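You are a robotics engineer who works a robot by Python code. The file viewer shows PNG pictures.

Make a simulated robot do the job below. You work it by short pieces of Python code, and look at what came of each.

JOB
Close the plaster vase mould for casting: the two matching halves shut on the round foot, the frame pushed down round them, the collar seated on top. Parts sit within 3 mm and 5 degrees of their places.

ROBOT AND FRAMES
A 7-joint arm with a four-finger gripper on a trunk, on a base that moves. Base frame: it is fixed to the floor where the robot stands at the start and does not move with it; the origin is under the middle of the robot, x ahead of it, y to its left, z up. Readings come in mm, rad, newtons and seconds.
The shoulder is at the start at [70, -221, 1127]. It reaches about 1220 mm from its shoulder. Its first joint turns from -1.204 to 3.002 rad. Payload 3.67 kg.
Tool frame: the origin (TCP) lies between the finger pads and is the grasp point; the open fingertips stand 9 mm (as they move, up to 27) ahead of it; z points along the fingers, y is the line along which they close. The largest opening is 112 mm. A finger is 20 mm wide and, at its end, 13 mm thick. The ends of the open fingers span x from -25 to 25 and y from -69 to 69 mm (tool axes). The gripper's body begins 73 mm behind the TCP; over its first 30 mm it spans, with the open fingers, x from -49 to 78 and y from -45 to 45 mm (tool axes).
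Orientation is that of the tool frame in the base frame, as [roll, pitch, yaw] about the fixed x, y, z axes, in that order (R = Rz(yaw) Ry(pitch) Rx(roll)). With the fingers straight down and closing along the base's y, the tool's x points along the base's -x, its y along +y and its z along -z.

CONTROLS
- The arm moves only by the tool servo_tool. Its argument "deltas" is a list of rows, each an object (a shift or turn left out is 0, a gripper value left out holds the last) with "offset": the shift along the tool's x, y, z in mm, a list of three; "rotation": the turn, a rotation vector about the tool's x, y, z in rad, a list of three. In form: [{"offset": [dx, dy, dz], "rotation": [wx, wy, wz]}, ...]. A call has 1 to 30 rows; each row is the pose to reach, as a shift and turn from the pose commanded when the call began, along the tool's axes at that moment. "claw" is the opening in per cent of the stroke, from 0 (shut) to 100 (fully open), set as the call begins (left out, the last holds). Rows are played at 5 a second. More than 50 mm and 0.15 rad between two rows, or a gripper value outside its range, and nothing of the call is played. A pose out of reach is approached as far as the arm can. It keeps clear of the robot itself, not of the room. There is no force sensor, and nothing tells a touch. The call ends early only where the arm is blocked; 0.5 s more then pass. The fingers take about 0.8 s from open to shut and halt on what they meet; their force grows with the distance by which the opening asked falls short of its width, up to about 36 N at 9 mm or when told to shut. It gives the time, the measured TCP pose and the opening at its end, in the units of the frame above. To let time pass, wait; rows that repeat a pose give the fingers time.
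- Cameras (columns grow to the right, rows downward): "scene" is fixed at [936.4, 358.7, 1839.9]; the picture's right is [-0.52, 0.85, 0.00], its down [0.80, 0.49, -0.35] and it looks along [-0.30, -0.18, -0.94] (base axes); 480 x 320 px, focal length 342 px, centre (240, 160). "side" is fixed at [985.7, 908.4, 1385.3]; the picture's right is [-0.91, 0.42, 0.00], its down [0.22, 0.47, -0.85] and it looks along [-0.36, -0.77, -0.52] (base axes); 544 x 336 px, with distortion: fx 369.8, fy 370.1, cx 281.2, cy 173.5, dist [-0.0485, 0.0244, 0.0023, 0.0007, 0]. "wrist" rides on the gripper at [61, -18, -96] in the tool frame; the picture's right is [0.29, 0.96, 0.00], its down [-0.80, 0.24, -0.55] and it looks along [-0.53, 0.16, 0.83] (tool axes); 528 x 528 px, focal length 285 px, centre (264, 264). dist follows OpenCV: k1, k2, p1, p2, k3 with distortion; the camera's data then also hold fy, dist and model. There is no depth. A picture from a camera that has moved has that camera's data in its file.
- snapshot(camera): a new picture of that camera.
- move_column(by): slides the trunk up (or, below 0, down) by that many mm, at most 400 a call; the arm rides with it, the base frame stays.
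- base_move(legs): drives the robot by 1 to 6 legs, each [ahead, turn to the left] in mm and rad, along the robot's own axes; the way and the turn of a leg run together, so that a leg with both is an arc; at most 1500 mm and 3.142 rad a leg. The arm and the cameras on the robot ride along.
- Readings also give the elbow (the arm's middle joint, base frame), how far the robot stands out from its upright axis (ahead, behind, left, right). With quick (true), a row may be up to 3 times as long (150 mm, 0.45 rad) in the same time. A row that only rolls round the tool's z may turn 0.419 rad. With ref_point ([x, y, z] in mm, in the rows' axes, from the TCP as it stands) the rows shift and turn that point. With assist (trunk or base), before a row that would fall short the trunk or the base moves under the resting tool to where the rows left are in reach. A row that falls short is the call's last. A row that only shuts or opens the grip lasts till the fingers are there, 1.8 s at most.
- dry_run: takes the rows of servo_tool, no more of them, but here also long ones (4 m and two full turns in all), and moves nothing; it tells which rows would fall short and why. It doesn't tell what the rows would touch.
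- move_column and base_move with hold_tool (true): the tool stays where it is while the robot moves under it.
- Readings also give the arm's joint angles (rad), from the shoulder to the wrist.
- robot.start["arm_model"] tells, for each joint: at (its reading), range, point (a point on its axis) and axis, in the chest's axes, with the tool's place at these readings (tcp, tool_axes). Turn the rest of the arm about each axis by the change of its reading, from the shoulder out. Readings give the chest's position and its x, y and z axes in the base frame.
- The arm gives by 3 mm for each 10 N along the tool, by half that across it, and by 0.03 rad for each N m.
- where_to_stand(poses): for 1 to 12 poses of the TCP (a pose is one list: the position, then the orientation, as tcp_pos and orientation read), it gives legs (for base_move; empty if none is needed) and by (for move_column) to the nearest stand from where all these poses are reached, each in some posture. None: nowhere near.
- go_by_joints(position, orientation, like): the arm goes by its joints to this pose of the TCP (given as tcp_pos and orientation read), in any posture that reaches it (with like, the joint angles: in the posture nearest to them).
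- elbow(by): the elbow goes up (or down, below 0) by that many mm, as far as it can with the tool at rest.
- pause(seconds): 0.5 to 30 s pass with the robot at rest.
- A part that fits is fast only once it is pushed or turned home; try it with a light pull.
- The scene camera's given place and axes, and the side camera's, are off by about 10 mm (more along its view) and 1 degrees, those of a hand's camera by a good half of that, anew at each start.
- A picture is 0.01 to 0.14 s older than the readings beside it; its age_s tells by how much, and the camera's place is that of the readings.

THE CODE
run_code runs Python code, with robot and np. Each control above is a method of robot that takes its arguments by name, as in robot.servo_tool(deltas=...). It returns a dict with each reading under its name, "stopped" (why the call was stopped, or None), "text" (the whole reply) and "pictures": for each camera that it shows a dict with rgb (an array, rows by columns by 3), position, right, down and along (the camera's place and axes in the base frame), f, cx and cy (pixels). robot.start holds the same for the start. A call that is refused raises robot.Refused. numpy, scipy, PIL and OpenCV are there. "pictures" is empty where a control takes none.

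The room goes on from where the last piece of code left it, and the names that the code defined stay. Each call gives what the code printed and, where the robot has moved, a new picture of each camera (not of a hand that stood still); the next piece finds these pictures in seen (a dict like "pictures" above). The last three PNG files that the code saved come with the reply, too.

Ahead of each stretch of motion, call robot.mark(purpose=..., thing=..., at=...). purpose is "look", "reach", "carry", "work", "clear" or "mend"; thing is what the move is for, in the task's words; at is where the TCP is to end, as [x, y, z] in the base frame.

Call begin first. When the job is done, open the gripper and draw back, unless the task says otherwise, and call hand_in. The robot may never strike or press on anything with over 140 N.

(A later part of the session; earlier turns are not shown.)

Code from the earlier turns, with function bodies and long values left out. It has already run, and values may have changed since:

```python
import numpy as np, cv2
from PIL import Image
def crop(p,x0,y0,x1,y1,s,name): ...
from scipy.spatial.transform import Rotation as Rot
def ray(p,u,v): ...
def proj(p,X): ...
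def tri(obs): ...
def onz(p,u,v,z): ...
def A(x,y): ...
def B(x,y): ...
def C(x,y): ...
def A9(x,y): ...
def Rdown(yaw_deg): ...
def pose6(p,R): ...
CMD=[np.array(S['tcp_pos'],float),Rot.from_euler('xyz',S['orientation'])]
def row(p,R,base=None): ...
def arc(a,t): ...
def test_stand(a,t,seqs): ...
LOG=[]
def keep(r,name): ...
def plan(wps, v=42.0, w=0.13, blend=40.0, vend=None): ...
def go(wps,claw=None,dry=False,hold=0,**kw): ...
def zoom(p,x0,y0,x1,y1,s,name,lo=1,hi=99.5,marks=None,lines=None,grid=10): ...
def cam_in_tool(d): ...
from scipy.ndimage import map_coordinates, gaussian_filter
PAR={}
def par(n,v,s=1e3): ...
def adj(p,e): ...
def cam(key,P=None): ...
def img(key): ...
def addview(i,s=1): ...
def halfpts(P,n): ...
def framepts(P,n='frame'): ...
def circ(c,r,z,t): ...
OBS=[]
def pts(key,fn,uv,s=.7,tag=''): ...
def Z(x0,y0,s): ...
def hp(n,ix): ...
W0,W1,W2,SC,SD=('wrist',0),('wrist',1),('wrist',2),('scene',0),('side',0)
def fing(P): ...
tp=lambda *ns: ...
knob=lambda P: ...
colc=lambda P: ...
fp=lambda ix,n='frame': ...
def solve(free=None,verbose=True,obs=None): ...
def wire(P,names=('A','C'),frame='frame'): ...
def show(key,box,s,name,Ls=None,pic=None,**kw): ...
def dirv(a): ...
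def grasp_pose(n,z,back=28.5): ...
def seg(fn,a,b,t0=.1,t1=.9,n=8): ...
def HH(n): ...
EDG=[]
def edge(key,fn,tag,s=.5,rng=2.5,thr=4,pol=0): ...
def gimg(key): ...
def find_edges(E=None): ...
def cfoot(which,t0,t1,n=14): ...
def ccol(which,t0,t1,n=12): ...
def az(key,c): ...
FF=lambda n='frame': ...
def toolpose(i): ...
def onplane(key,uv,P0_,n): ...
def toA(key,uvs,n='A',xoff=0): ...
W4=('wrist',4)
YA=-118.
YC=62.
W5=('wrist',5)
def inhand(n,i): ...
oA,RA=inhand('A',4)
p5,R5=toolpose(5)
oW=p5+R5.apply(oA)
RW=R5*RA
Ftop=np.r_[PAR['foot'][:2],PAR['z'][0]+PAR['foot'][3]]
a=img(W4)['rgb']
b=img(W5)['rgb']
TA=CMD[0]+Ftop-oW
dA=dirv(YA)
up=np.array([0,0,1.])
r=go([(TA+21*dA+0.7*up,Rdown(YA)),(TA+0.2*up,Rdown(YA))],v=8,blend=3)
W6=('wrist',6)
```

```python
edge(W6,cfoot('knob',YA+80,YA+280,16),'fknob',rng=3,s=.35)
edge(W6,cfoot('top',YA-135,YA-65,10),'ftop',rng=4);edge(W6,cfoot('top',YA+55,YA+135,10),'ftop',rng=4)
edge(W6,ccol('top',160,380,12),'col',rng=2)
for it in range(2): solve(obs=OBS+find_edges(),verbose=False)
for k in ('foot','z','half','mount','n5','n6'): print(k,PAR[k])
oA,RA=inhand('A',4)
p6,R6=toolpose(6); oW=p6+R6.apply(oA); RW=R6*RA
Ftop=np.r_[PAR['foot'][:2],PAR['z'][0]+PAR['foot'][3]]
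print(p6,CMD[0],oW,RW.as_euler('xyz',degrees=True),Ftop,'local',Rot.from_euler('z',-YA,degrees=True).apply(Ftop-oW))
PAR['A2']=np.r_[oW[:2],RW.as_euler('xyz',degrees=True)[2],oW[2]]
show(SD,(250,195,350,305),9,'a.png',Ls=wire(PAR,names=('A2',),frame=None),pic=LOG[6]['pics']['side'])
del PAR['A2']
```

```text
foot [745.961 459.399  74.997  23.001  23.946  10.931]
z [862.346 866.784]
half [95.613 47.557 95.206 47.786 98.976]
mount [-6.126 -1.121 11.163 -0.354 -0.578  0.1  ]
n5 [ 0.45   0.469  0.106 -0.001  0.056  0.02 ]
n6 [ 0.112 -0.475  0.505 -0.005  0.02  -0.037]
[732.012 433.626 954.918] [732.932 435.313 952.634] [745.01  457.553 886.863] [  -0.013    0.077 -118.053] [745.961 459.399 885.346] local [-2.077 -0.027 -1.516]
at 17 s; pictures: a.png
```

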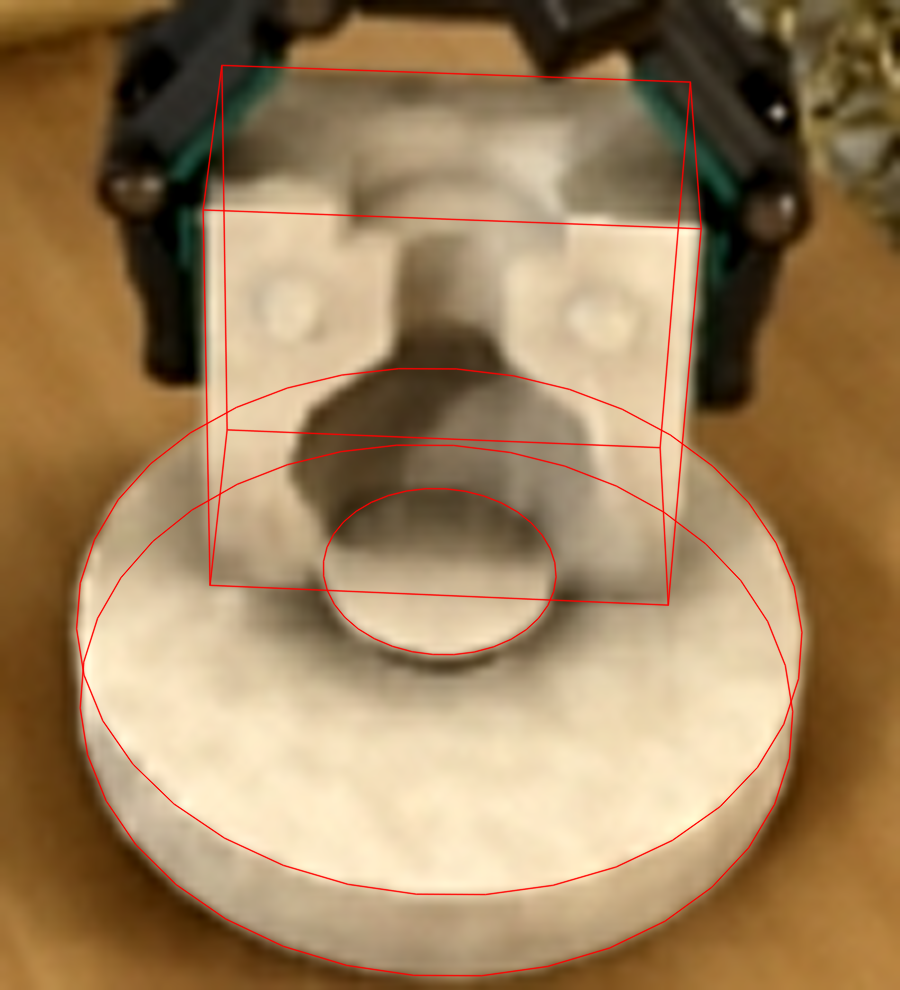

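```python
TA2=CMD[0]+(Ftop-oW)-0.3*up
r=go([(TA2,Rdown(YA))],v=4)
d=keep(r,'seatA2'); addview(7); W7=('wrist',7)
edge(W7,cfoot('knob',YA+80,YA+280,16),'fknob',rng=3,s=.35)
edge(W7,cfoot('top',YA-135,YA-65,10),'ftop',rng=4);edge(W7,cfoot('top',YA+55,YA+135,10),'ftop',rng=4)
edge(W7,ccol('top',160,380,12),'col',rng=2)
for it in range(2): solve(free=['n7'],obs=[o for o in find_edges() if o[0]==W7],verbose=True)
p7,R7=toolpose(7); oW=p7+R7.apply(oA); RW=R7*RA
print(p7,CMD[0],oW,RW.as_euler('xyz',degrees=True),Ftop,'local',Rot.from_euler('z',-YA,degrees=True).apply(Ftop-oW))
show(W7,(140,60,480,300),3,'a.png',Ls=wire(PAR,names=(),frame=None))
```

```text
t 17.1 tcp [732.6, 435.8, 953.0] err [-1.283 -1.359  2.183] rot err deg [-0.1, -0.18, -0.12] w 96.1 j [1.951, 0.124, 1.176, 1.543, 1.974, 1.265, 0.552] elbow [726.3, -24.7, 1306.4]
n7 [0.06, -0.18, -0.29, 0.08, -0.0, -0.08] +- [0.2, 0.1, 0.1, 0.0, 0.1, 0.0]
('wrist', 7) fknob 0.41; ('wrist', 7) ftop 0.22; ('wrist', 7) col 0.45
n7 [0.08, -0.14, -0.34, 0.08, -0.01, -0.07] +- [0.2, 0.1, 0.1, 0.0, 0.1, 0.0]
('wrist', 7) fknob 0.38; ('wrist', 7) ftop 0.63; ('wrist', 7) col 0.43
[732.383 435.406 954.911] [733.883 437.159 950.817] [745.454 459.316 886.864] [   0.039    0.093 -118.074] [745.961 459.399 885.346] local [-0.312  0.409 -1.517]
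at 17 s; pictures: scene, wrist, side, a.png
```

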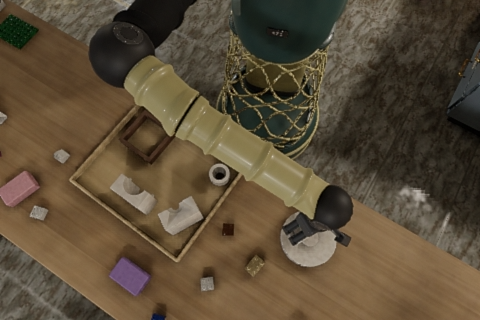

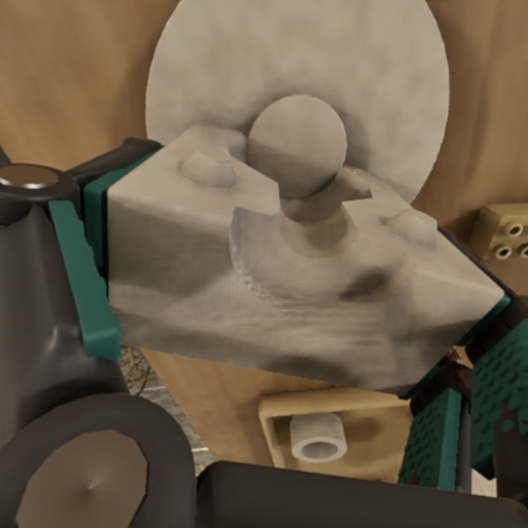

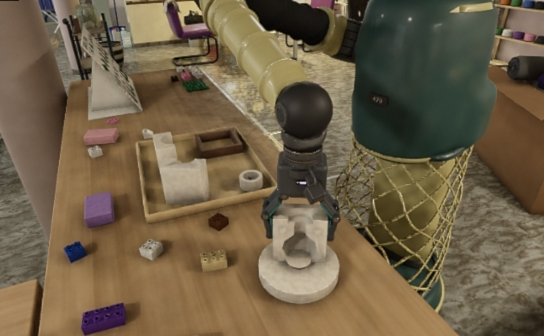

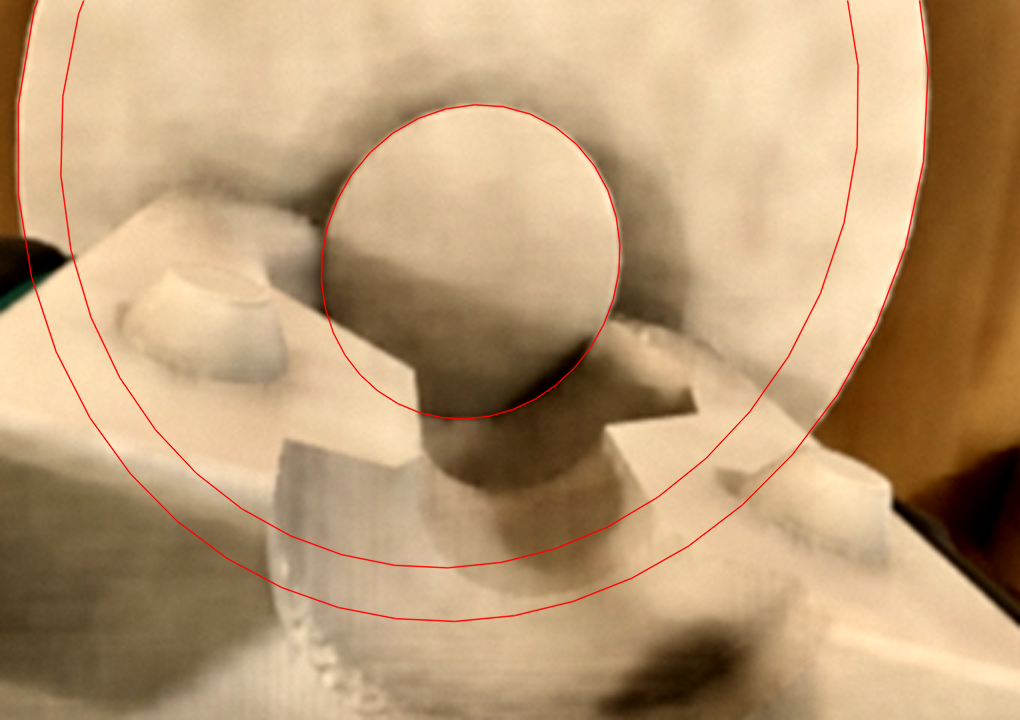

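```python
A_seated=oW.copy()
robot.mark(purpose='clear',thing='mould half with keys',at=[732.,435.,1015.])
rel=np.array([732.8,435.6,953.])
gp=grasp_pose('C',1000)
wp=[((732.8,435.6,1025),Rdown(YA)),((805,290,1045),Rdown(-28)),(gp[0]+[0,0,22],gp[1]),gp]
r=go([(rel,Rdown(YA))],claw=100)
go(wp,dry=True)
robot.mark(purpose='reach',thing='mould half with sockets',at=[float(gp[0][0]),float(gp[0][1]),934.])
r=go(wp,w=.145); d=keep(r,'preC'); addview(8); W8=('wrist',8)
show(W8,(0,0,528,400),2,'a.png',Ls=wire(PAR,names=('C',)))
zoom(LOG[8]['pics']['side'],250,190,350,305,9,'b.png')
zoom(LOG[8]['pics']['scene'],270,195,350,275,12,'c.png')
```

```text
t 18.0 tcp [731.4, 435.8, 953.9] err [-1.4  0.2  0.9] rot err deg [-0.1, -0.18, -0.12] w 112.3 j [1.951, 0.126, 1.176, 1.546, 1.974, 1.264, 0.553] elbow [722.0, -27.3, 1307.8]
28 rows every row is in reach
t 23.6 tcp [884.5, 142.8, 999.4] err [-1.567 -0.618 -0.6  ] rot err deg [0.02, 0.16, -0.27] w 111.5 j [1.801, 0.71, 1.44, 1.724, 1.747, 1.566, -2.866] elbow [744.3, -320.0, 1221.3]
at 24 s; pictures: scene, wrist, side, a.png, b.png, c.png
```

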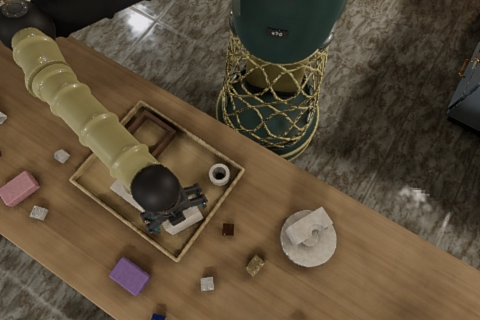

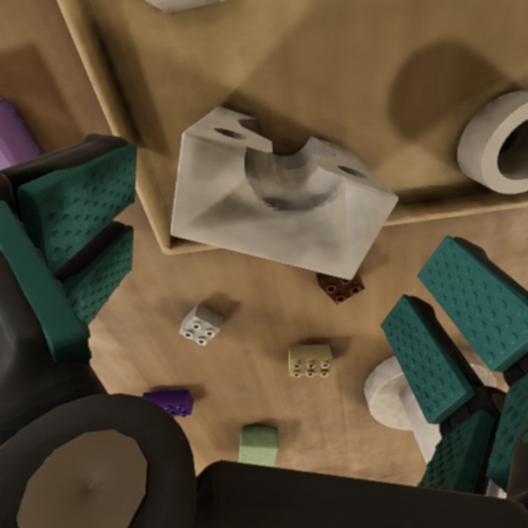

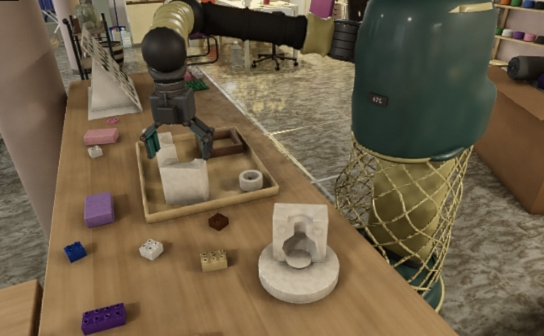

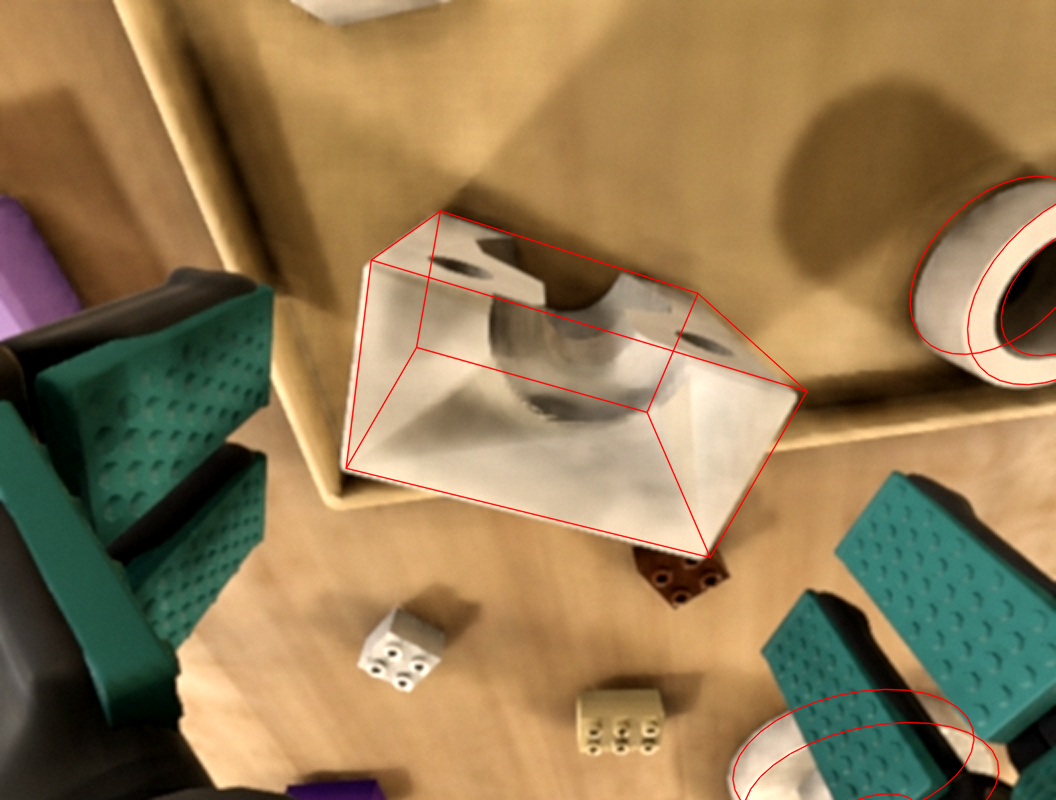

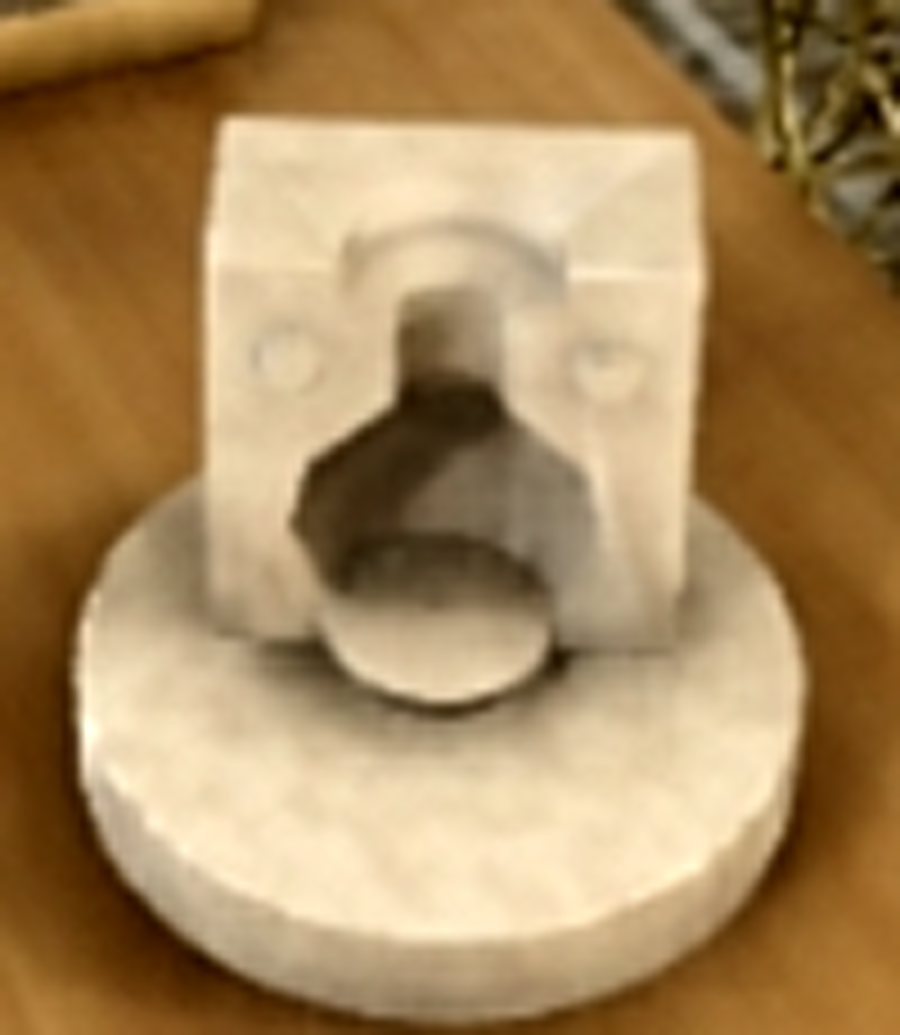

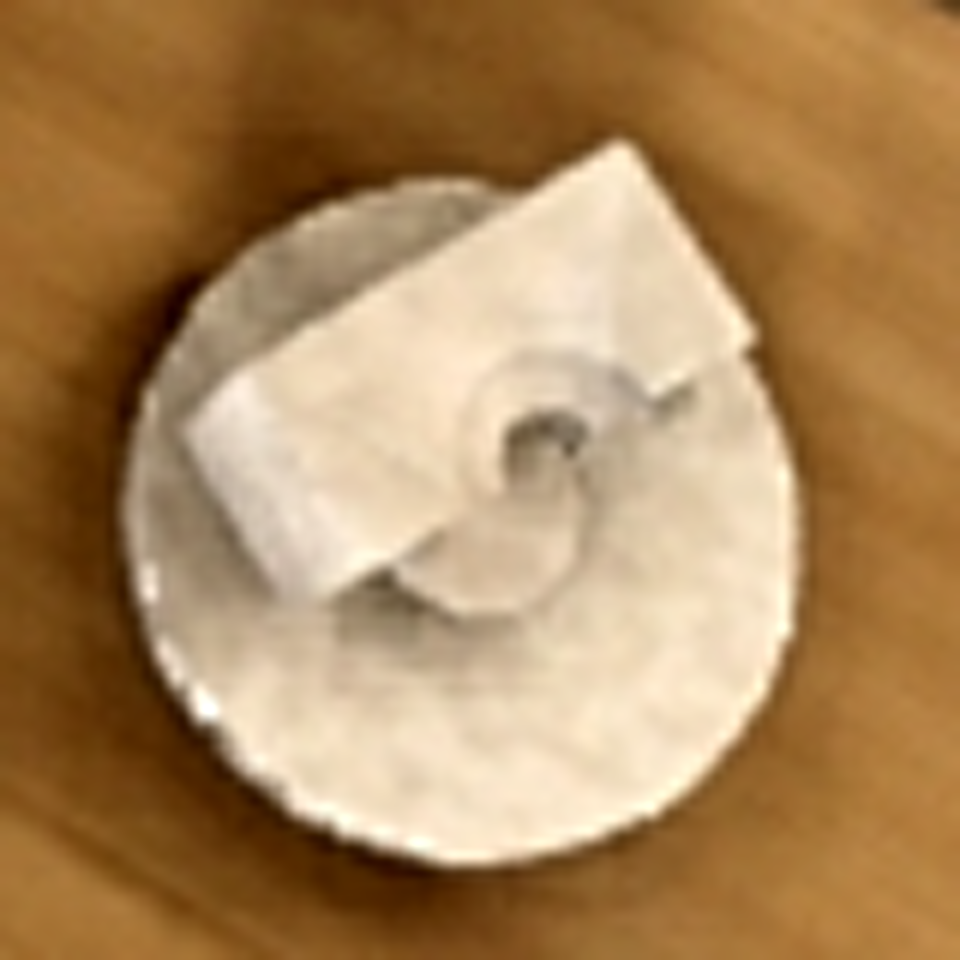

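```python
for a,b in [(3,0),(2,3),(1,2)]: edge(W8,seg(HH('C'),a,b),'C',rng=5)
edge(W8,seg(HH('C'),4,5,.08,.25,4),'Cbot',rng=4);edge(W8,seg(HH('C'),4,5,.78,.92,4),'Cbot',rng=4)
edge(W8,ccol('in',-120,100,12),'col',rng=4); edge(W8,ccol('top',20,100,8),'col',rng=4)
a=az(W8,PAR['foot']); edge(W8,cfoot('top',a+50,a+100,6),'ftop',rng=2)
EDG[:]=[e for e in EDG if e[2]!='Aside']
OBS.append((None,lambda P:P['z'][0]+P['foot'][3]-P['z'][1]-20.0,None,None,.3,'dz'))
for it in range(2): solve(obs=OBS+find_edges(),verbose=it==1)
Ftop=np.r_[PAR['foot'][:2],PAR['z'][0]+PAR['foot'][3]]
# width profile of the seated half in the side view
G=gaussian_filter(LOG[8]['pics']['side']['rgb'].astype(float),(.4,.4,0)); c=cam(SD); e=dirv(YA+90)
for z in range(5,99,8):
    o=[]
    for sg in (-1,1):
        ys=np.arange(42,56,.1); uv=proj(c,np.r_[A_seated[:2],Ftop[2]+z]+sg*ys[:,None]*e)
        pr=map_coordinates(G[...,2],[uv[:,1],uv[:,0]],order=3); g=pr[:-10]-pr[10:]; o.append(ys[g.argmax()+5])
    print(z,np.round(o,1),round(sum(o),1))
print(toolpose(8)[0],CMD[0],grasp_pose('C',934)[0])
```

```text
mount [-6.28, -1.08, 11.01, -0.32, -0.5, 0.07] +- [0.2, 0.8, 1.3, 0.0, 0.1, 0.1]
scene [2.8, 2.76, 3.77, -1.2, -0.42, -0.77] +- [5.1, 5.5, 2.3, 0.3, 0.3, 0.1]
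side [-1.5, -4.31, 4.11, 0.0, -0.4, -0.38] +- [2.8, 3.6, 2.3, 0.2, 0.2, 0.2]
n0 [0.56, -0.2, -0.39, 0.01, 0.04, 0.08] +- [0.9, 0.8, 0.7, 0.1, 0.1, 0.1]
n1 [-0.06, -0.03, -0.26, -0.02, -0.02, 0.0] +- [0.5, 0.5, 0.6, 0.1, 0.1, 0.1]
n2 [0.08, 0.11, -0.62, 0.02, 0.0, 0.05] +- [0.4, 0.4, 0.4, 0.1, 0.1, 0.1]
fing [8.16, 56.15, 24.74, 5.16] +- [1.4, 0.3, 0.2, 0.2]
z [862.37, 865.85] +- [1.5, 1.5]
half [95.92, 47.75, 95.89, 47.45, 99.67] +- [0.2, 0.2, 0.4, 0.7, 0.4]
A [746.89, 49.36, 8.73] +- [0.4, 0.3, 0.1]
C [873.14, 118.67, 61.79] +- [0.4, 0.4, 0.2]
foot [745.97, 459.58, 75.0, 23.08, 23.97, 10.81] +- [0.3, 0.4, 0.2, 0.4, 0.1, 0.3]
collar [726.1, 155.86, 29.27, 19.49, 34.19] +- [0.3, 0.3, 0.1, 0.1, 0.3]
frame [740.01, -94.15, -3.83, 120.35, 122.38, 100.24, 98.92, 26.98] +- [0.8, 0.6, 0.2, 2.4, 0.5, 1.1, 0.4, 0.6]
t1 [672.17, 209.05, 879.31] +- [1.2, 1.3, 2.4]
t2 [987.93, 193.02, 881.29] +- [1.9, 2.0, 2.9]
t3 [970.55, -208.23, 878.02] +- [2.4, 6.0, 6.5]
t4 [653.03, -195.04, 873.64] +- [3.6, 6.4, 7.2]
n3 [-0.13, 0.05, 0.03, 0.03, -0.02, 0.02] +- [0.3, 0.3, 0.3, 0.1, 0.1, 0.1]
colsp [7.29] +- [0.5]
n4 [0.02, 0.53, 0.59, -0.07, -0.02, -0.0] +- [0.3, 0.3, 0.3, 0.1, 0.1, 0.1]
n5 [0.44, 0.42, 0.14, 0.0, 0.03, 0.05] +- [0.3, 0.3, 0.3, 0.1, 0.1, 0.1]
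n6 [0.12, -0.56, 0.53, -0.0, -0.01, -0.01] +- [0.3, 0.3, 0.3, 0.1, 0.1, 0.1]
n7 [0.08, -0.25, -0.31, 0.07, -0.04, -0.04] +- [0.3, 0.3, 0.3, 0.1, 0.1, 0.1]
n8 [0.87, -0.33, -0.07, -0.04, 0.13, -0.12] +- [0.4, 0.4, 0.3, 0.1, 0.1, 0.1]
tool fing 0.31; ('wrist', 2) A 0.37; ('wrist', 2) C 0.50; ('scene', 0) A 0.45; ('scene', 0) C 0.54; ('side', 0) C 1.37; ('side', 0) A 0.54; ('scene', 0) tray 0.24; ('side', 0) tray 0.88; ('wrist', 0) tray 1.33; ('wrist', 2) tray 0.58; ('scene', 0) knob 0.08; ('side', 0) knob 0.28; ('wrist', 0) knob 0.09; ('wrist', 1) knob 0.20; ('scene', 0) col 0.08; ('side', 0) col 0.17; ('wrist', 0) col 0.42; ('wrist', 2) col 0.25; ('wrist', 2) frame 0.73; ('scene', 0) frame 0.32; ('wrist', 3) Ap 0.73; None dz 0.40; ('wrist', 3) A 0.11; ('wrist', 3) Abot 0.28; ('wrist', 2) Abot 0.31; ('wrist', 3) C 0.21; ('wrist', 3) col 0.25; ('wrist', 2) colb 0.22; ('wrist', 3) colb 0.33; ('wrist', 0) ftop 0.14; ('wrist', 0) fbot 0.19; ('wrist', 0) fknob 0.14; ('wrist', 1) ftop 0.15; ('wrist', 1) fbot 0.26; ('wrist', 1) fknob 0.16; ('side', 0) ftop 0.23; ('side', 0) fbot 0.13; ('side', 0) fknob 0.13; ('scene', 0) ftop 0.14; ('scene', 0) fknob 0.24; ('wrist', 3) frame 0.12; ('wrist', 3) frameb 0.28; ('wrist', 5) fknob 0.19; ('wrist', 5) ftop 1.05; ('wrist', 5) col 0.37; ('wrist', 4) A 0.81; ('wrist', 4) Abot 0.16; ('wrist', 6) fknob 0.66; ('wrist', 6) ftop 0.94; ('wrist', 6) col 0.52; ('wrist', 7) fknob 0.36; ('wrist', 7) ftop 0.64; ('wrist', 7) col 0.41; ('wrist', 8) C 0.87; ('wrist', 8) Cbot 0.34; ('wrist', 8) col 0.32; ('wrist', 8) ftop 0.32
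5 [42.8 42.5] 85.3
13 [47.8 47.9] 95.7
21 [49. 48.] 97.0
29 [48.6 48.1] 96.7
37 [48.2 48.3] 96.5
45 [48.3 48.4] 96.7
53 [48.6 48.1] 96.7
61 [48.3 48.2] 96.5
69 [48. 48.] 96.0
77 [48.6 48. ] 96.6
85 [48.3 47.9] 96.2
93 [48.  47.9] 95.9
[ 884.858  142.554 1000.778] [ 886.067  143.418 1000.   ] [886.61  143.787 934.   ]
at 24 s; pictures: none, as the robot has not moved
```

```python
gp=grasp_pose('C',935,back=29.5); gp=(gp[0]+[.8,.5,0],gp[1])
r=go([gp],v=32)
r=go([gp],claw=60)
d=keep(r,'gripC'); addview(9); W9=('wrist',9)
show(W9,(0,0,528,528),2,'a.png',Ls=wire(PAR,names=('C',)))
```

```text
t 24.8 tcp [885.5, 145.2, 935.9] err [-2.382  0.032  0.9  ] rot err deg [-0.03, 0.06, -0.11] w 112.0 j [1.744, 0.709, 1.395, 1.733, 1.689, 1.487, -2.861] elbow [747.4, -316.9, 1192.4]
t 25.9 tcp [885.6, 145.4, 936.1] err [-2.282  0.232  1.1  ] rot err deg [0.02, 0.16, -0.11] w 96.0 j [1.744, 0.709, 1.395, 1.733, 1.689, 1.487, -2.861] elbow [747.4, -316.9, 1192.4]
at 26 s; pictures: scene, wrist, side, a.png
```

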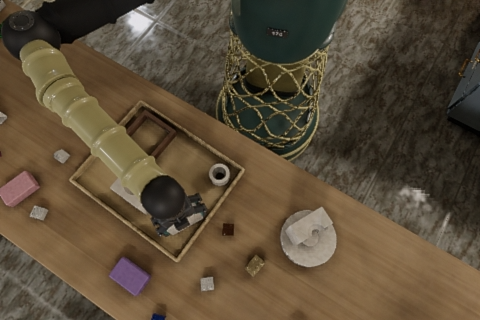

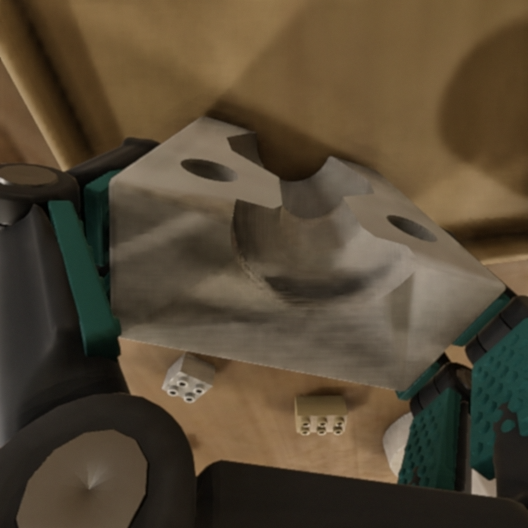

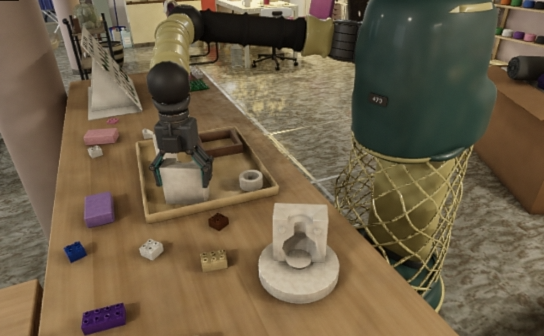

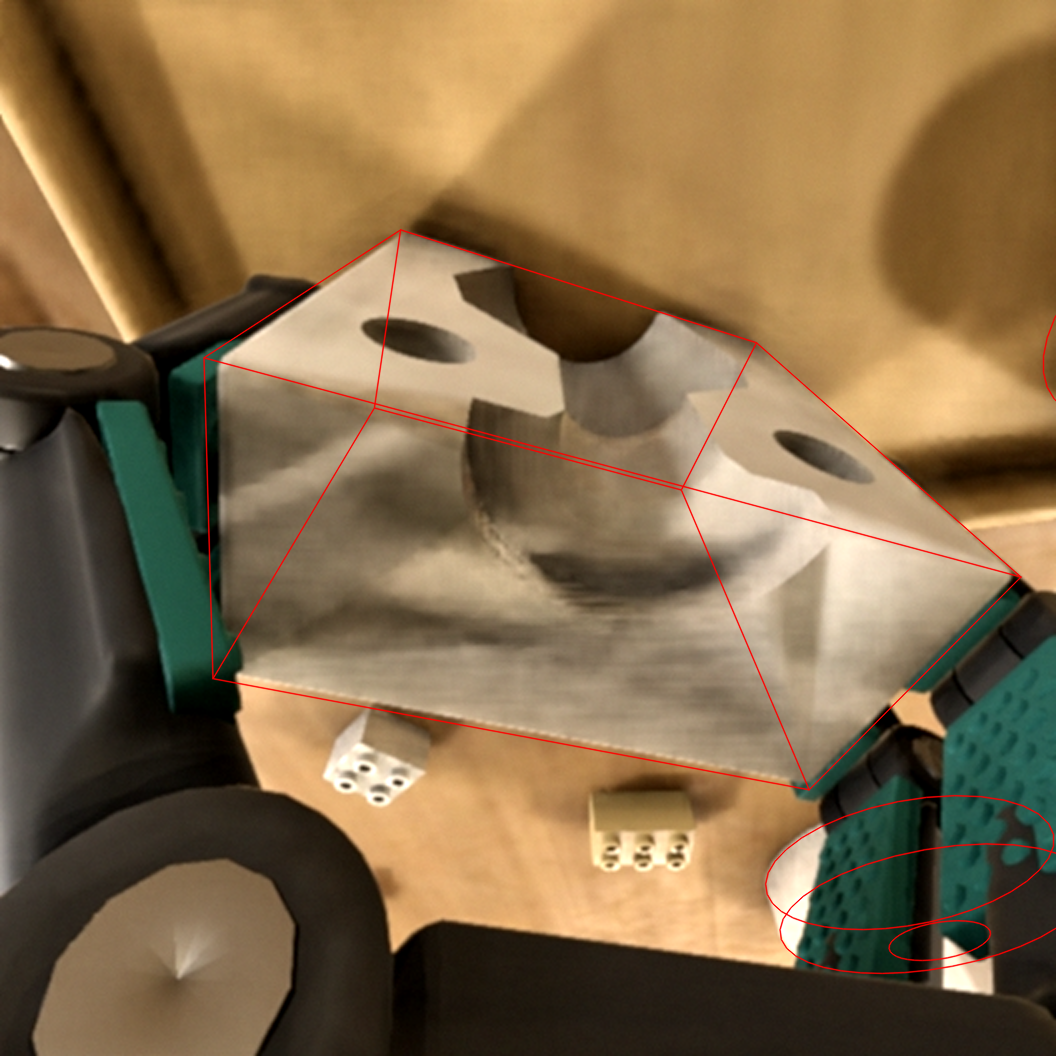

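```python
def loc(x,y,z): return np.r_[Ftop[:2],z]+x*dirv(YC)+y*dirv(YC+90)
edge(W9,seg(HH('C'),3,0,.3,.9),'C',rng=9);edge(W9,seg(HH('C'),1,2),'C',rng=5);edge(W9,seg(HH('C'),2,3,.1,.9),'C',rng=5,thr=3);edge(W9,seg(HH('C'),4,5,.06,.25,4),'Cbot',rng=3);edge(W9,seg(HH('C'),4,5,.76,.92,4),'Cbot',rng=3)
edge(W9,seg(HH('C'),0,4,.1,.9),'Cs',rng=5,s=.8);edge(W9,seg(HH('C'),1,5,.1,.9),'Cs',rng=5,s=.8)
for it in range(2): solve(free=['n9'],obs=[o for o in find_edges() if o[0]==W9],verbose=it==1)
oC,RC=inhand('C',9); print(oC,np.degrees((RC*Rdown(0)).as_rotvec()))
wp=[(CMD[0]+[0,0,70],CMD[1]),(loc(72,-125,1005),Rdown(YC)),(loc(oC[0]+25,0,972),Rdown(YC))]
go(wp,dry=True)
robot.mark(purpose='carry',thing='mould half with sockets',at=[float(x) for x in loc(oC[0],0,955)])
r=go(wp); d=keep(r,'preplaceC'); addview(10); W10=('wrist',10)
par('A2',[A_seated[0],A_seated[1],YA,Ftop[2]],[3,3,3,.5])
show(W10,(0,0,528,528),2,'a.png',Ls=wire(PAR,names=('A2',),frame=None))
```

```text
n9 [-0.54, 0.17, -1.35, -0.04, 0.0, -0.03] +- [0.1, 0.1, 0.1, 0.1, 0.1, 0.1]
('wrist', 9) C 0.99; ('wrist', 9) Cbot 0.35; ('wrist', 9) Cs 0.26
[28.662 -0.063 69.749] [ 0.075  0.098 -0.117]
14 rows every row is in reach
t 29.1 tcp [771.0, 506.8, 972.5] err [-0.16  -0.164  0.5  ] rot err deg [-0.03, 0.06, -0.32] w 96.0 j [1.733, 0.04, 1.463, 1.274, 1.756, 1.522, -2.648] elbow [735.6, 26.0, 1211.7]
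at 29 s; pictures: scene, wrist, side, a.png
```

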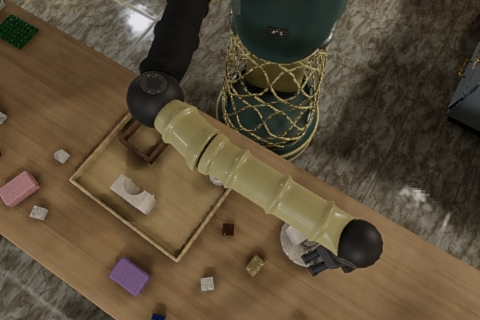

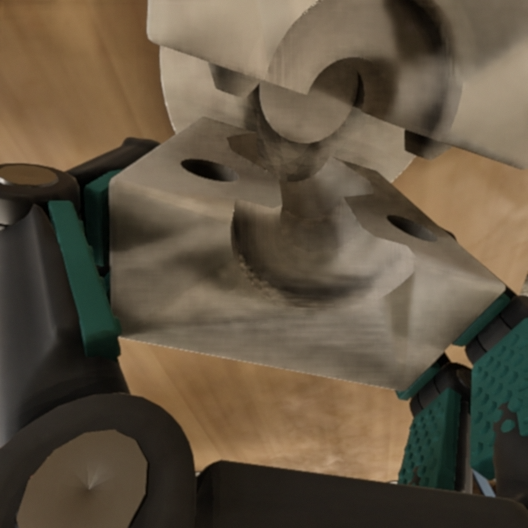

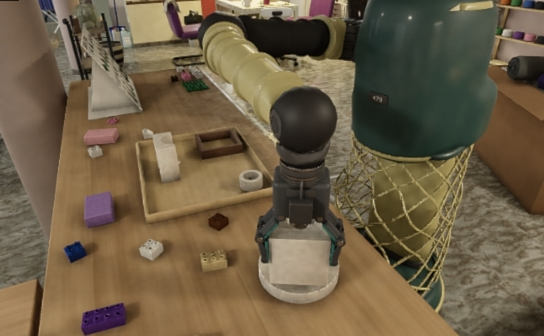

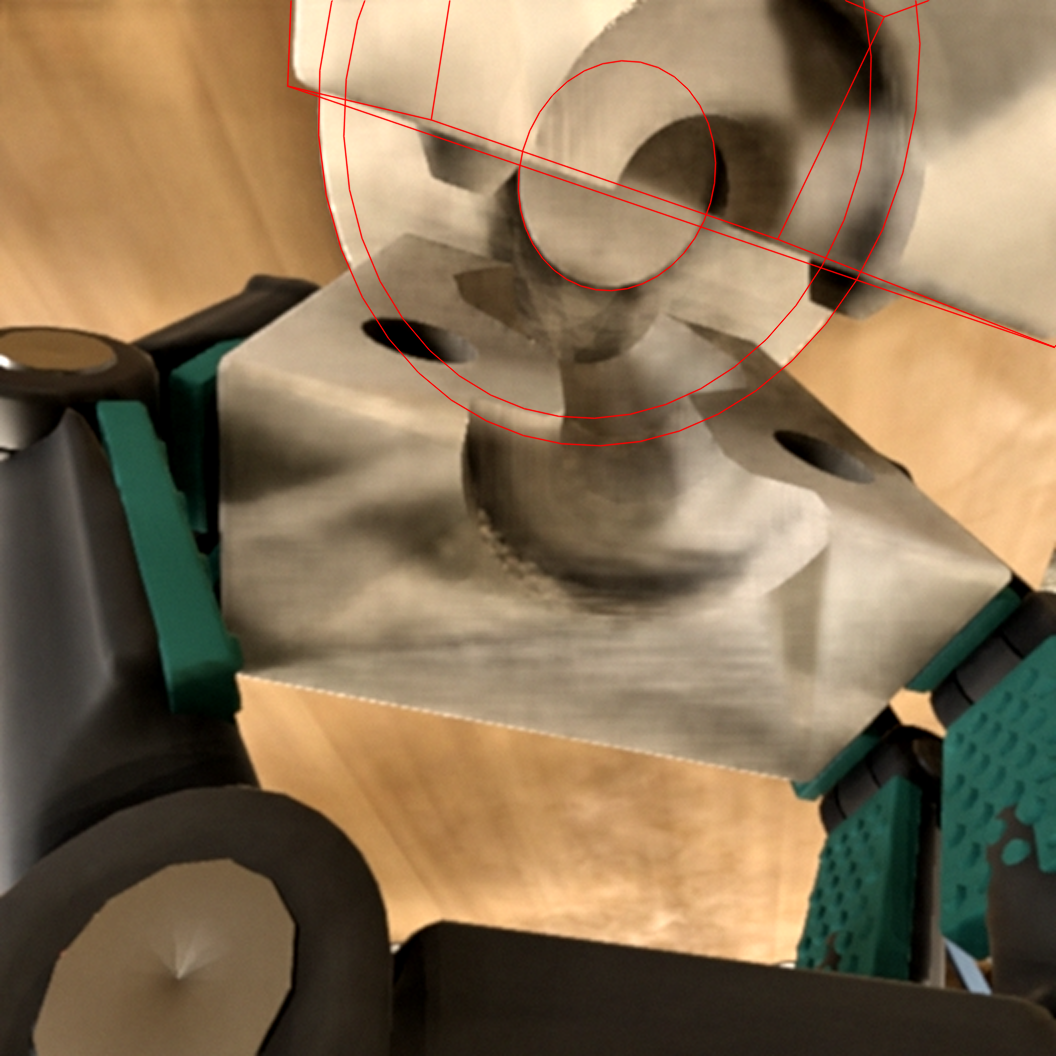

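```python
edge(W10,cfoot('knob',YC-70,YC+80,14),'fknob',rng=3,s=.35)
edge(W10,cfoot('top',YC-90,YC-62,8),'ftop',rng=4);edge(W10,cfoot('top',YC+62,YC+72,3),'ftop',rng=3)
edge(W10,seg(HH('A2'),1,2,.03,.2,6),'A2',rng=5); edge(W10,seg(HH('A2'),1,0,.02,.15,5),'A2',rng=5);edge(W10,seg(HH('A2'),1,0,.78,.92,6),'A2',rng=5)
for it in range(2): solve(free=['n10','A2'],obs=[o for o in find_edges() if o[0]==W10],verbose=it==1)
p10,R10=toolpose(10); oW=p10+R10.apply(oC); RW=R10*RC
Rl=Rot.from_euler('z',-YC,degrees=True)
print(p10,CMD[0],RW.as_euler('xyz',degrees=True),'to foot',Rl.apply(Ftop-oW),'to A',Rl.apply(np.r_[PAR['A2'][:2],Ftop[2]]-oW))
# keys (outer ends 8 mm out) and sockets in the common frame
def yz(key,uv,o,a,xoff):
    Ri=Rot.from_euler('z',-a,degrees=True); return Ri.apply(onplane(key,uv,o+xoff*dirv(a),dirv(a))-o).round(1)
print('sockets',[yz(W10,uv,oW,YC,0) for uv in Z(0,0,2)((418,340),(824,456))])
zoom(img(W10),130,20,470,260,3,'a.png')
a=img(W9)['rgb'];b=img(W10)['rgb']
Image.fromarray(cv2.resize(np.dstack([a[110:410,90:520,1],b[110:410,90:520,1],b[110:410,90:520,1]]),None,fx=2.7,fy=2.7,interpolation=cv2.INTER_CUBIC)).save('b.png')
```

```text
n10 [0.03, 1.22, -0.31, -0.03, -0.03, -0.01] +- [0.2, 0.2, 0.3, 0.1, 0.1, 0.1]
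A2 [745.34, 459.84, -118.16, 885.45] +- [0.2, 0.2, 0.1, 0.5]
('wrist', 10) fknob 0.20; ('wrist', 10) ftop 0.23; ('wrist', 10) A2 0.11
[770.03  506.389 973.873] [771.16  506.964 972.   ] [-0.068 -0.031 61.738] to foot [-24.118  -0.862 -18.608] to A [-24.189  -0.184 -18.608]
sockets [array([ -0. , -31.5,  76.2]), array([ 0. , 32. , 76.4])]
at 29 s; pictures: a.png, b.png
```

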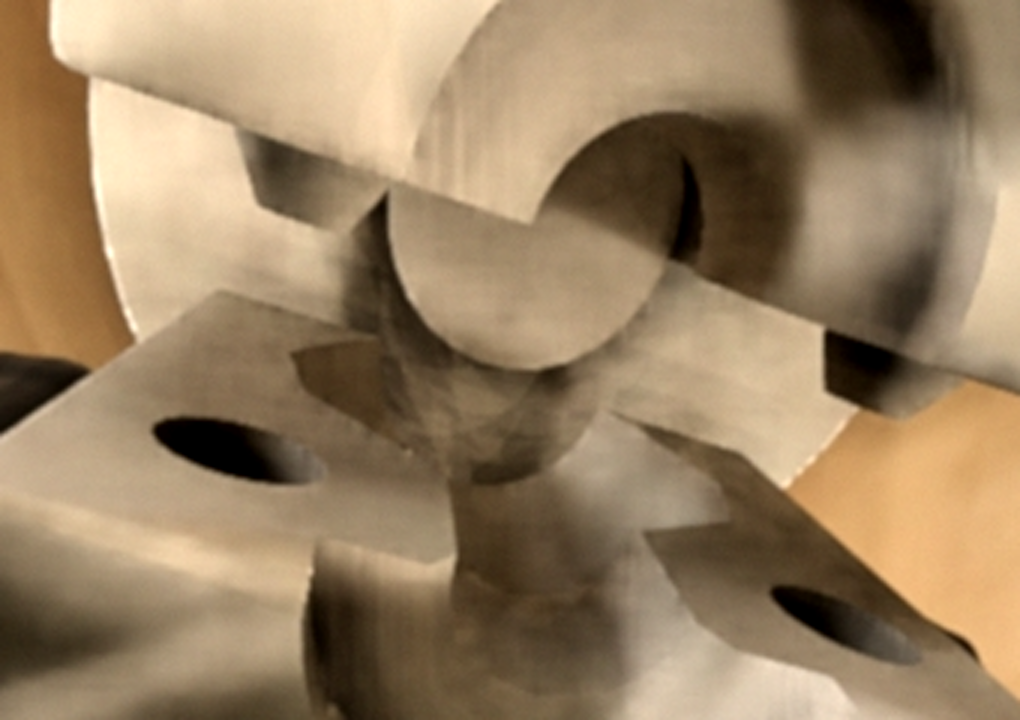

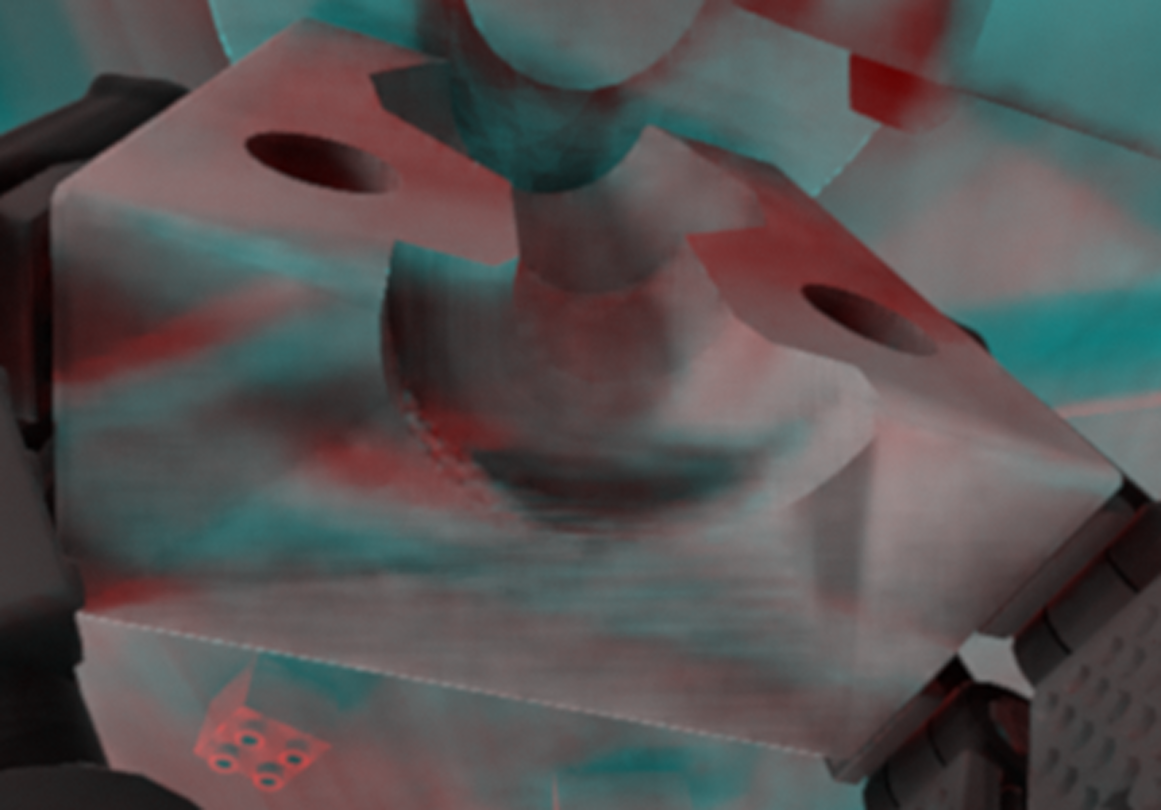

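```python
oA2=np.r_[PAR['A2'][:2],Ftop[2]]; Ri=Rot.from_euler('z',-YC,degrees=True)
kp=[onz(cam(W10),*uv,Ftop[2]+76.3) for uv in Z(130,20,3)((257,203),(333,232),(826,392),(900,418))]
print([Ri.apply(k-oW).round(1) for k in kp]); print([Ri.apply(k-oA2).round(1) for k in kp])
```

```text
[array([-18.2, -35.8,  57.7]), array([-17.8, -28.1,  57.7]), array([-18. ,  27. ,  57.7]), array([-17.9,  36.4,  57.7])]
[array([  6. , -35.7,  76.3]), array([  6.4, -27.9,  76.3]), array([ 6.2, 27.2, 76.3]), array([ 6.3, 36.5, 76.3])]
at 29 s; pictures: none, as the robot has not moved
```

```python
dC=dirv(YC); eC=dirv(YC+90)
TC=CMD[0]-24.2*dC-0.35*eC-18.6*up
RCt=Rdown(YC+0.1)
r=go([(TC+21*dC+1.0*up,RCt),(TC+0.5*up,RCt)],v=7,blend=3)
d=keep(r,'seatC'); addview(11); W11=('wrist',11)
zoom(img(W11),0,0,528,420,2,'a.png')
zoom(LOG[11]['pics']['side'],250,190,350,305,9,'b.png')
```

```text
t 30.7 tcp [759.1, 485.8, 955.0] err [-1.008  0.367  1.1  ] rot err deg [0.09, 0.05, -0.01] w 96.0 j [1.723, 0.086, 1.45, 1.363, 1.742, 1.497, -2.615] elbow [744.1, 7.1, 1202.0]
at 31 s; pictures: scene, wrist, side, a.png, b.png
```

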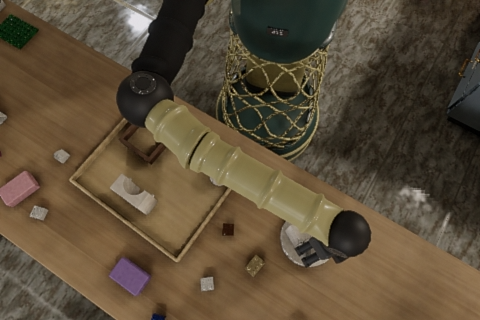

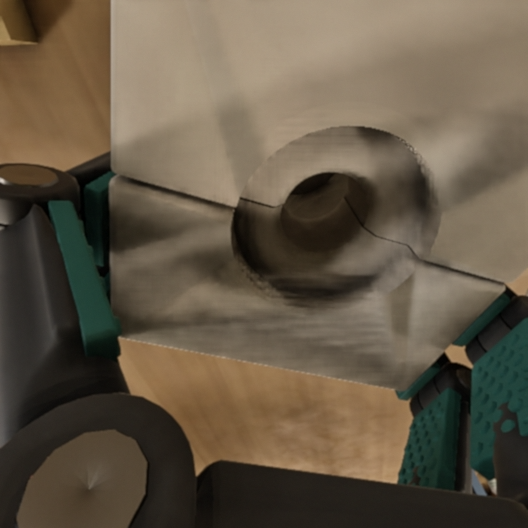

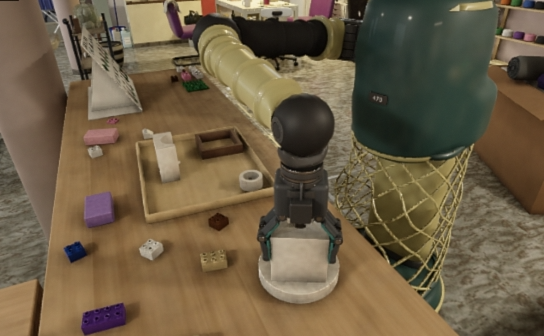

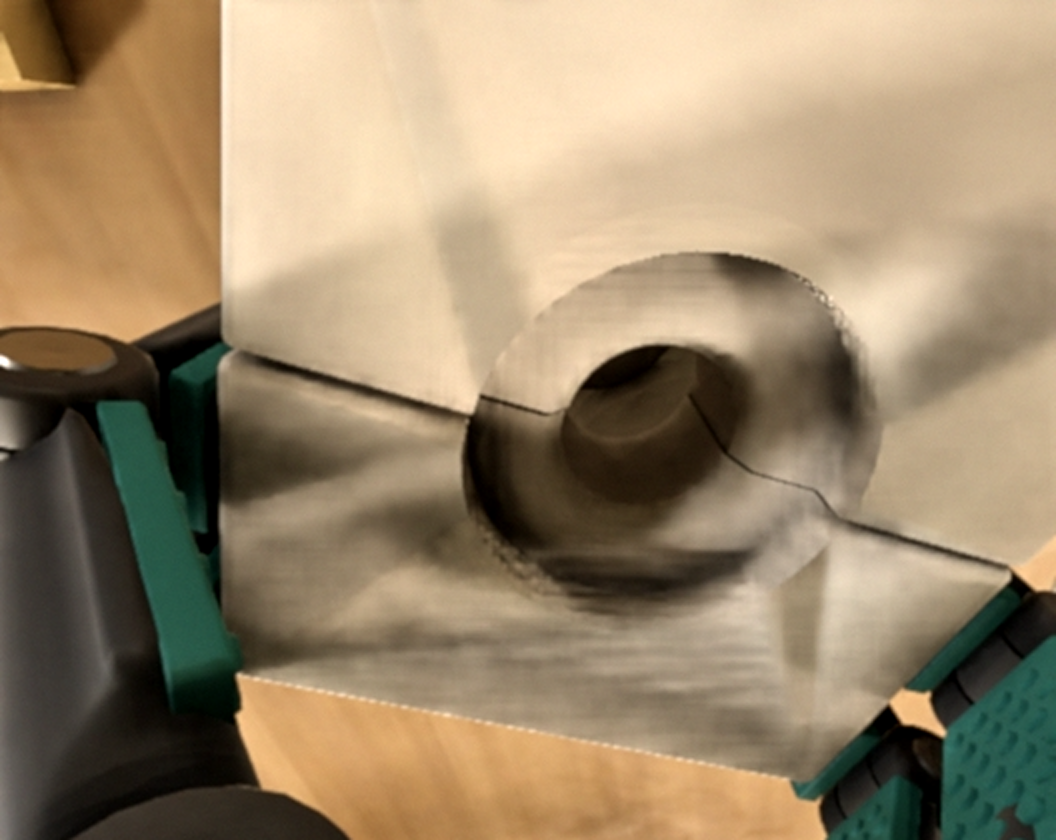

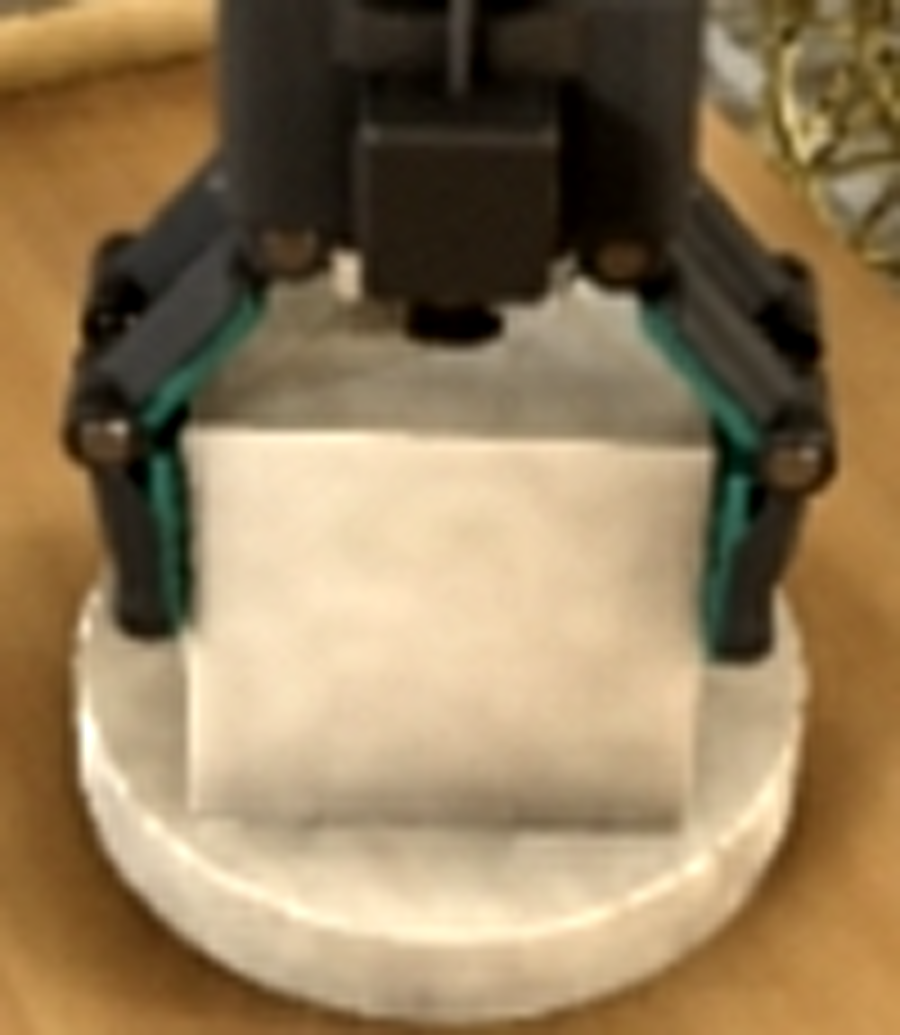

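```python
def release_and(wps,claw=100,**kw):
    pl=[(CMD[0].copy(),CMD[1])]+plan(wps,**kw)
    r=robot.servo_tool(deltas=[row(p,R) for p,R in pl],claw=claw); CMD[:]=[pl[-1][0].copy(),pl[-1][1]]
    print(r['text']); return r
top=CMD[0].copy(); top[2]=1028
robot.mark(purpose='clear',thing='mould half with sockets',at=[float(x) for x in top])
r=release_and([(top,CMD[1])]); d=keep(r,'closed'); addview(12); W12=('wrist',12)
par('C2',[A_seated[0],A_seated[1],YC,Ftop[2]],[3,3,3,.5])
show(W12,(100,0,500,300),3,'a.png',Ls=wire(PAR,names=('A2','C2'),frame=None))
```

```text
clock: 32.2
tcp_pos: [758.7, 486.2, 1028.0]
orientation: [3.14, 0.001, -2.058]
grip_width: 111.8
joint angles: [1.794, 0.082, 1.496, 1.337, 1.801, 1.567, -2.63]
elbow: [733.2, 4.7, 1244.6]
joints allow a turn about the tool's z of: [6.109, -0.349]
trunk travel left (down, up): [-575.0, 265.0]
robot x, y, heading: [110.4, 21.5, 0.351]
stands out: [834.0, 280.0, 300.0, 305.0]
chest position: [114.4, 21.0, 1129.9]
chest axes: [[0.9396, 0.3424, -0.0004], [-0.3424, 0.9396, -0.0001], [0.0003, 0.0002, 1.0]]
at 32 s; pictures: scene, wrist, side, a.png
```

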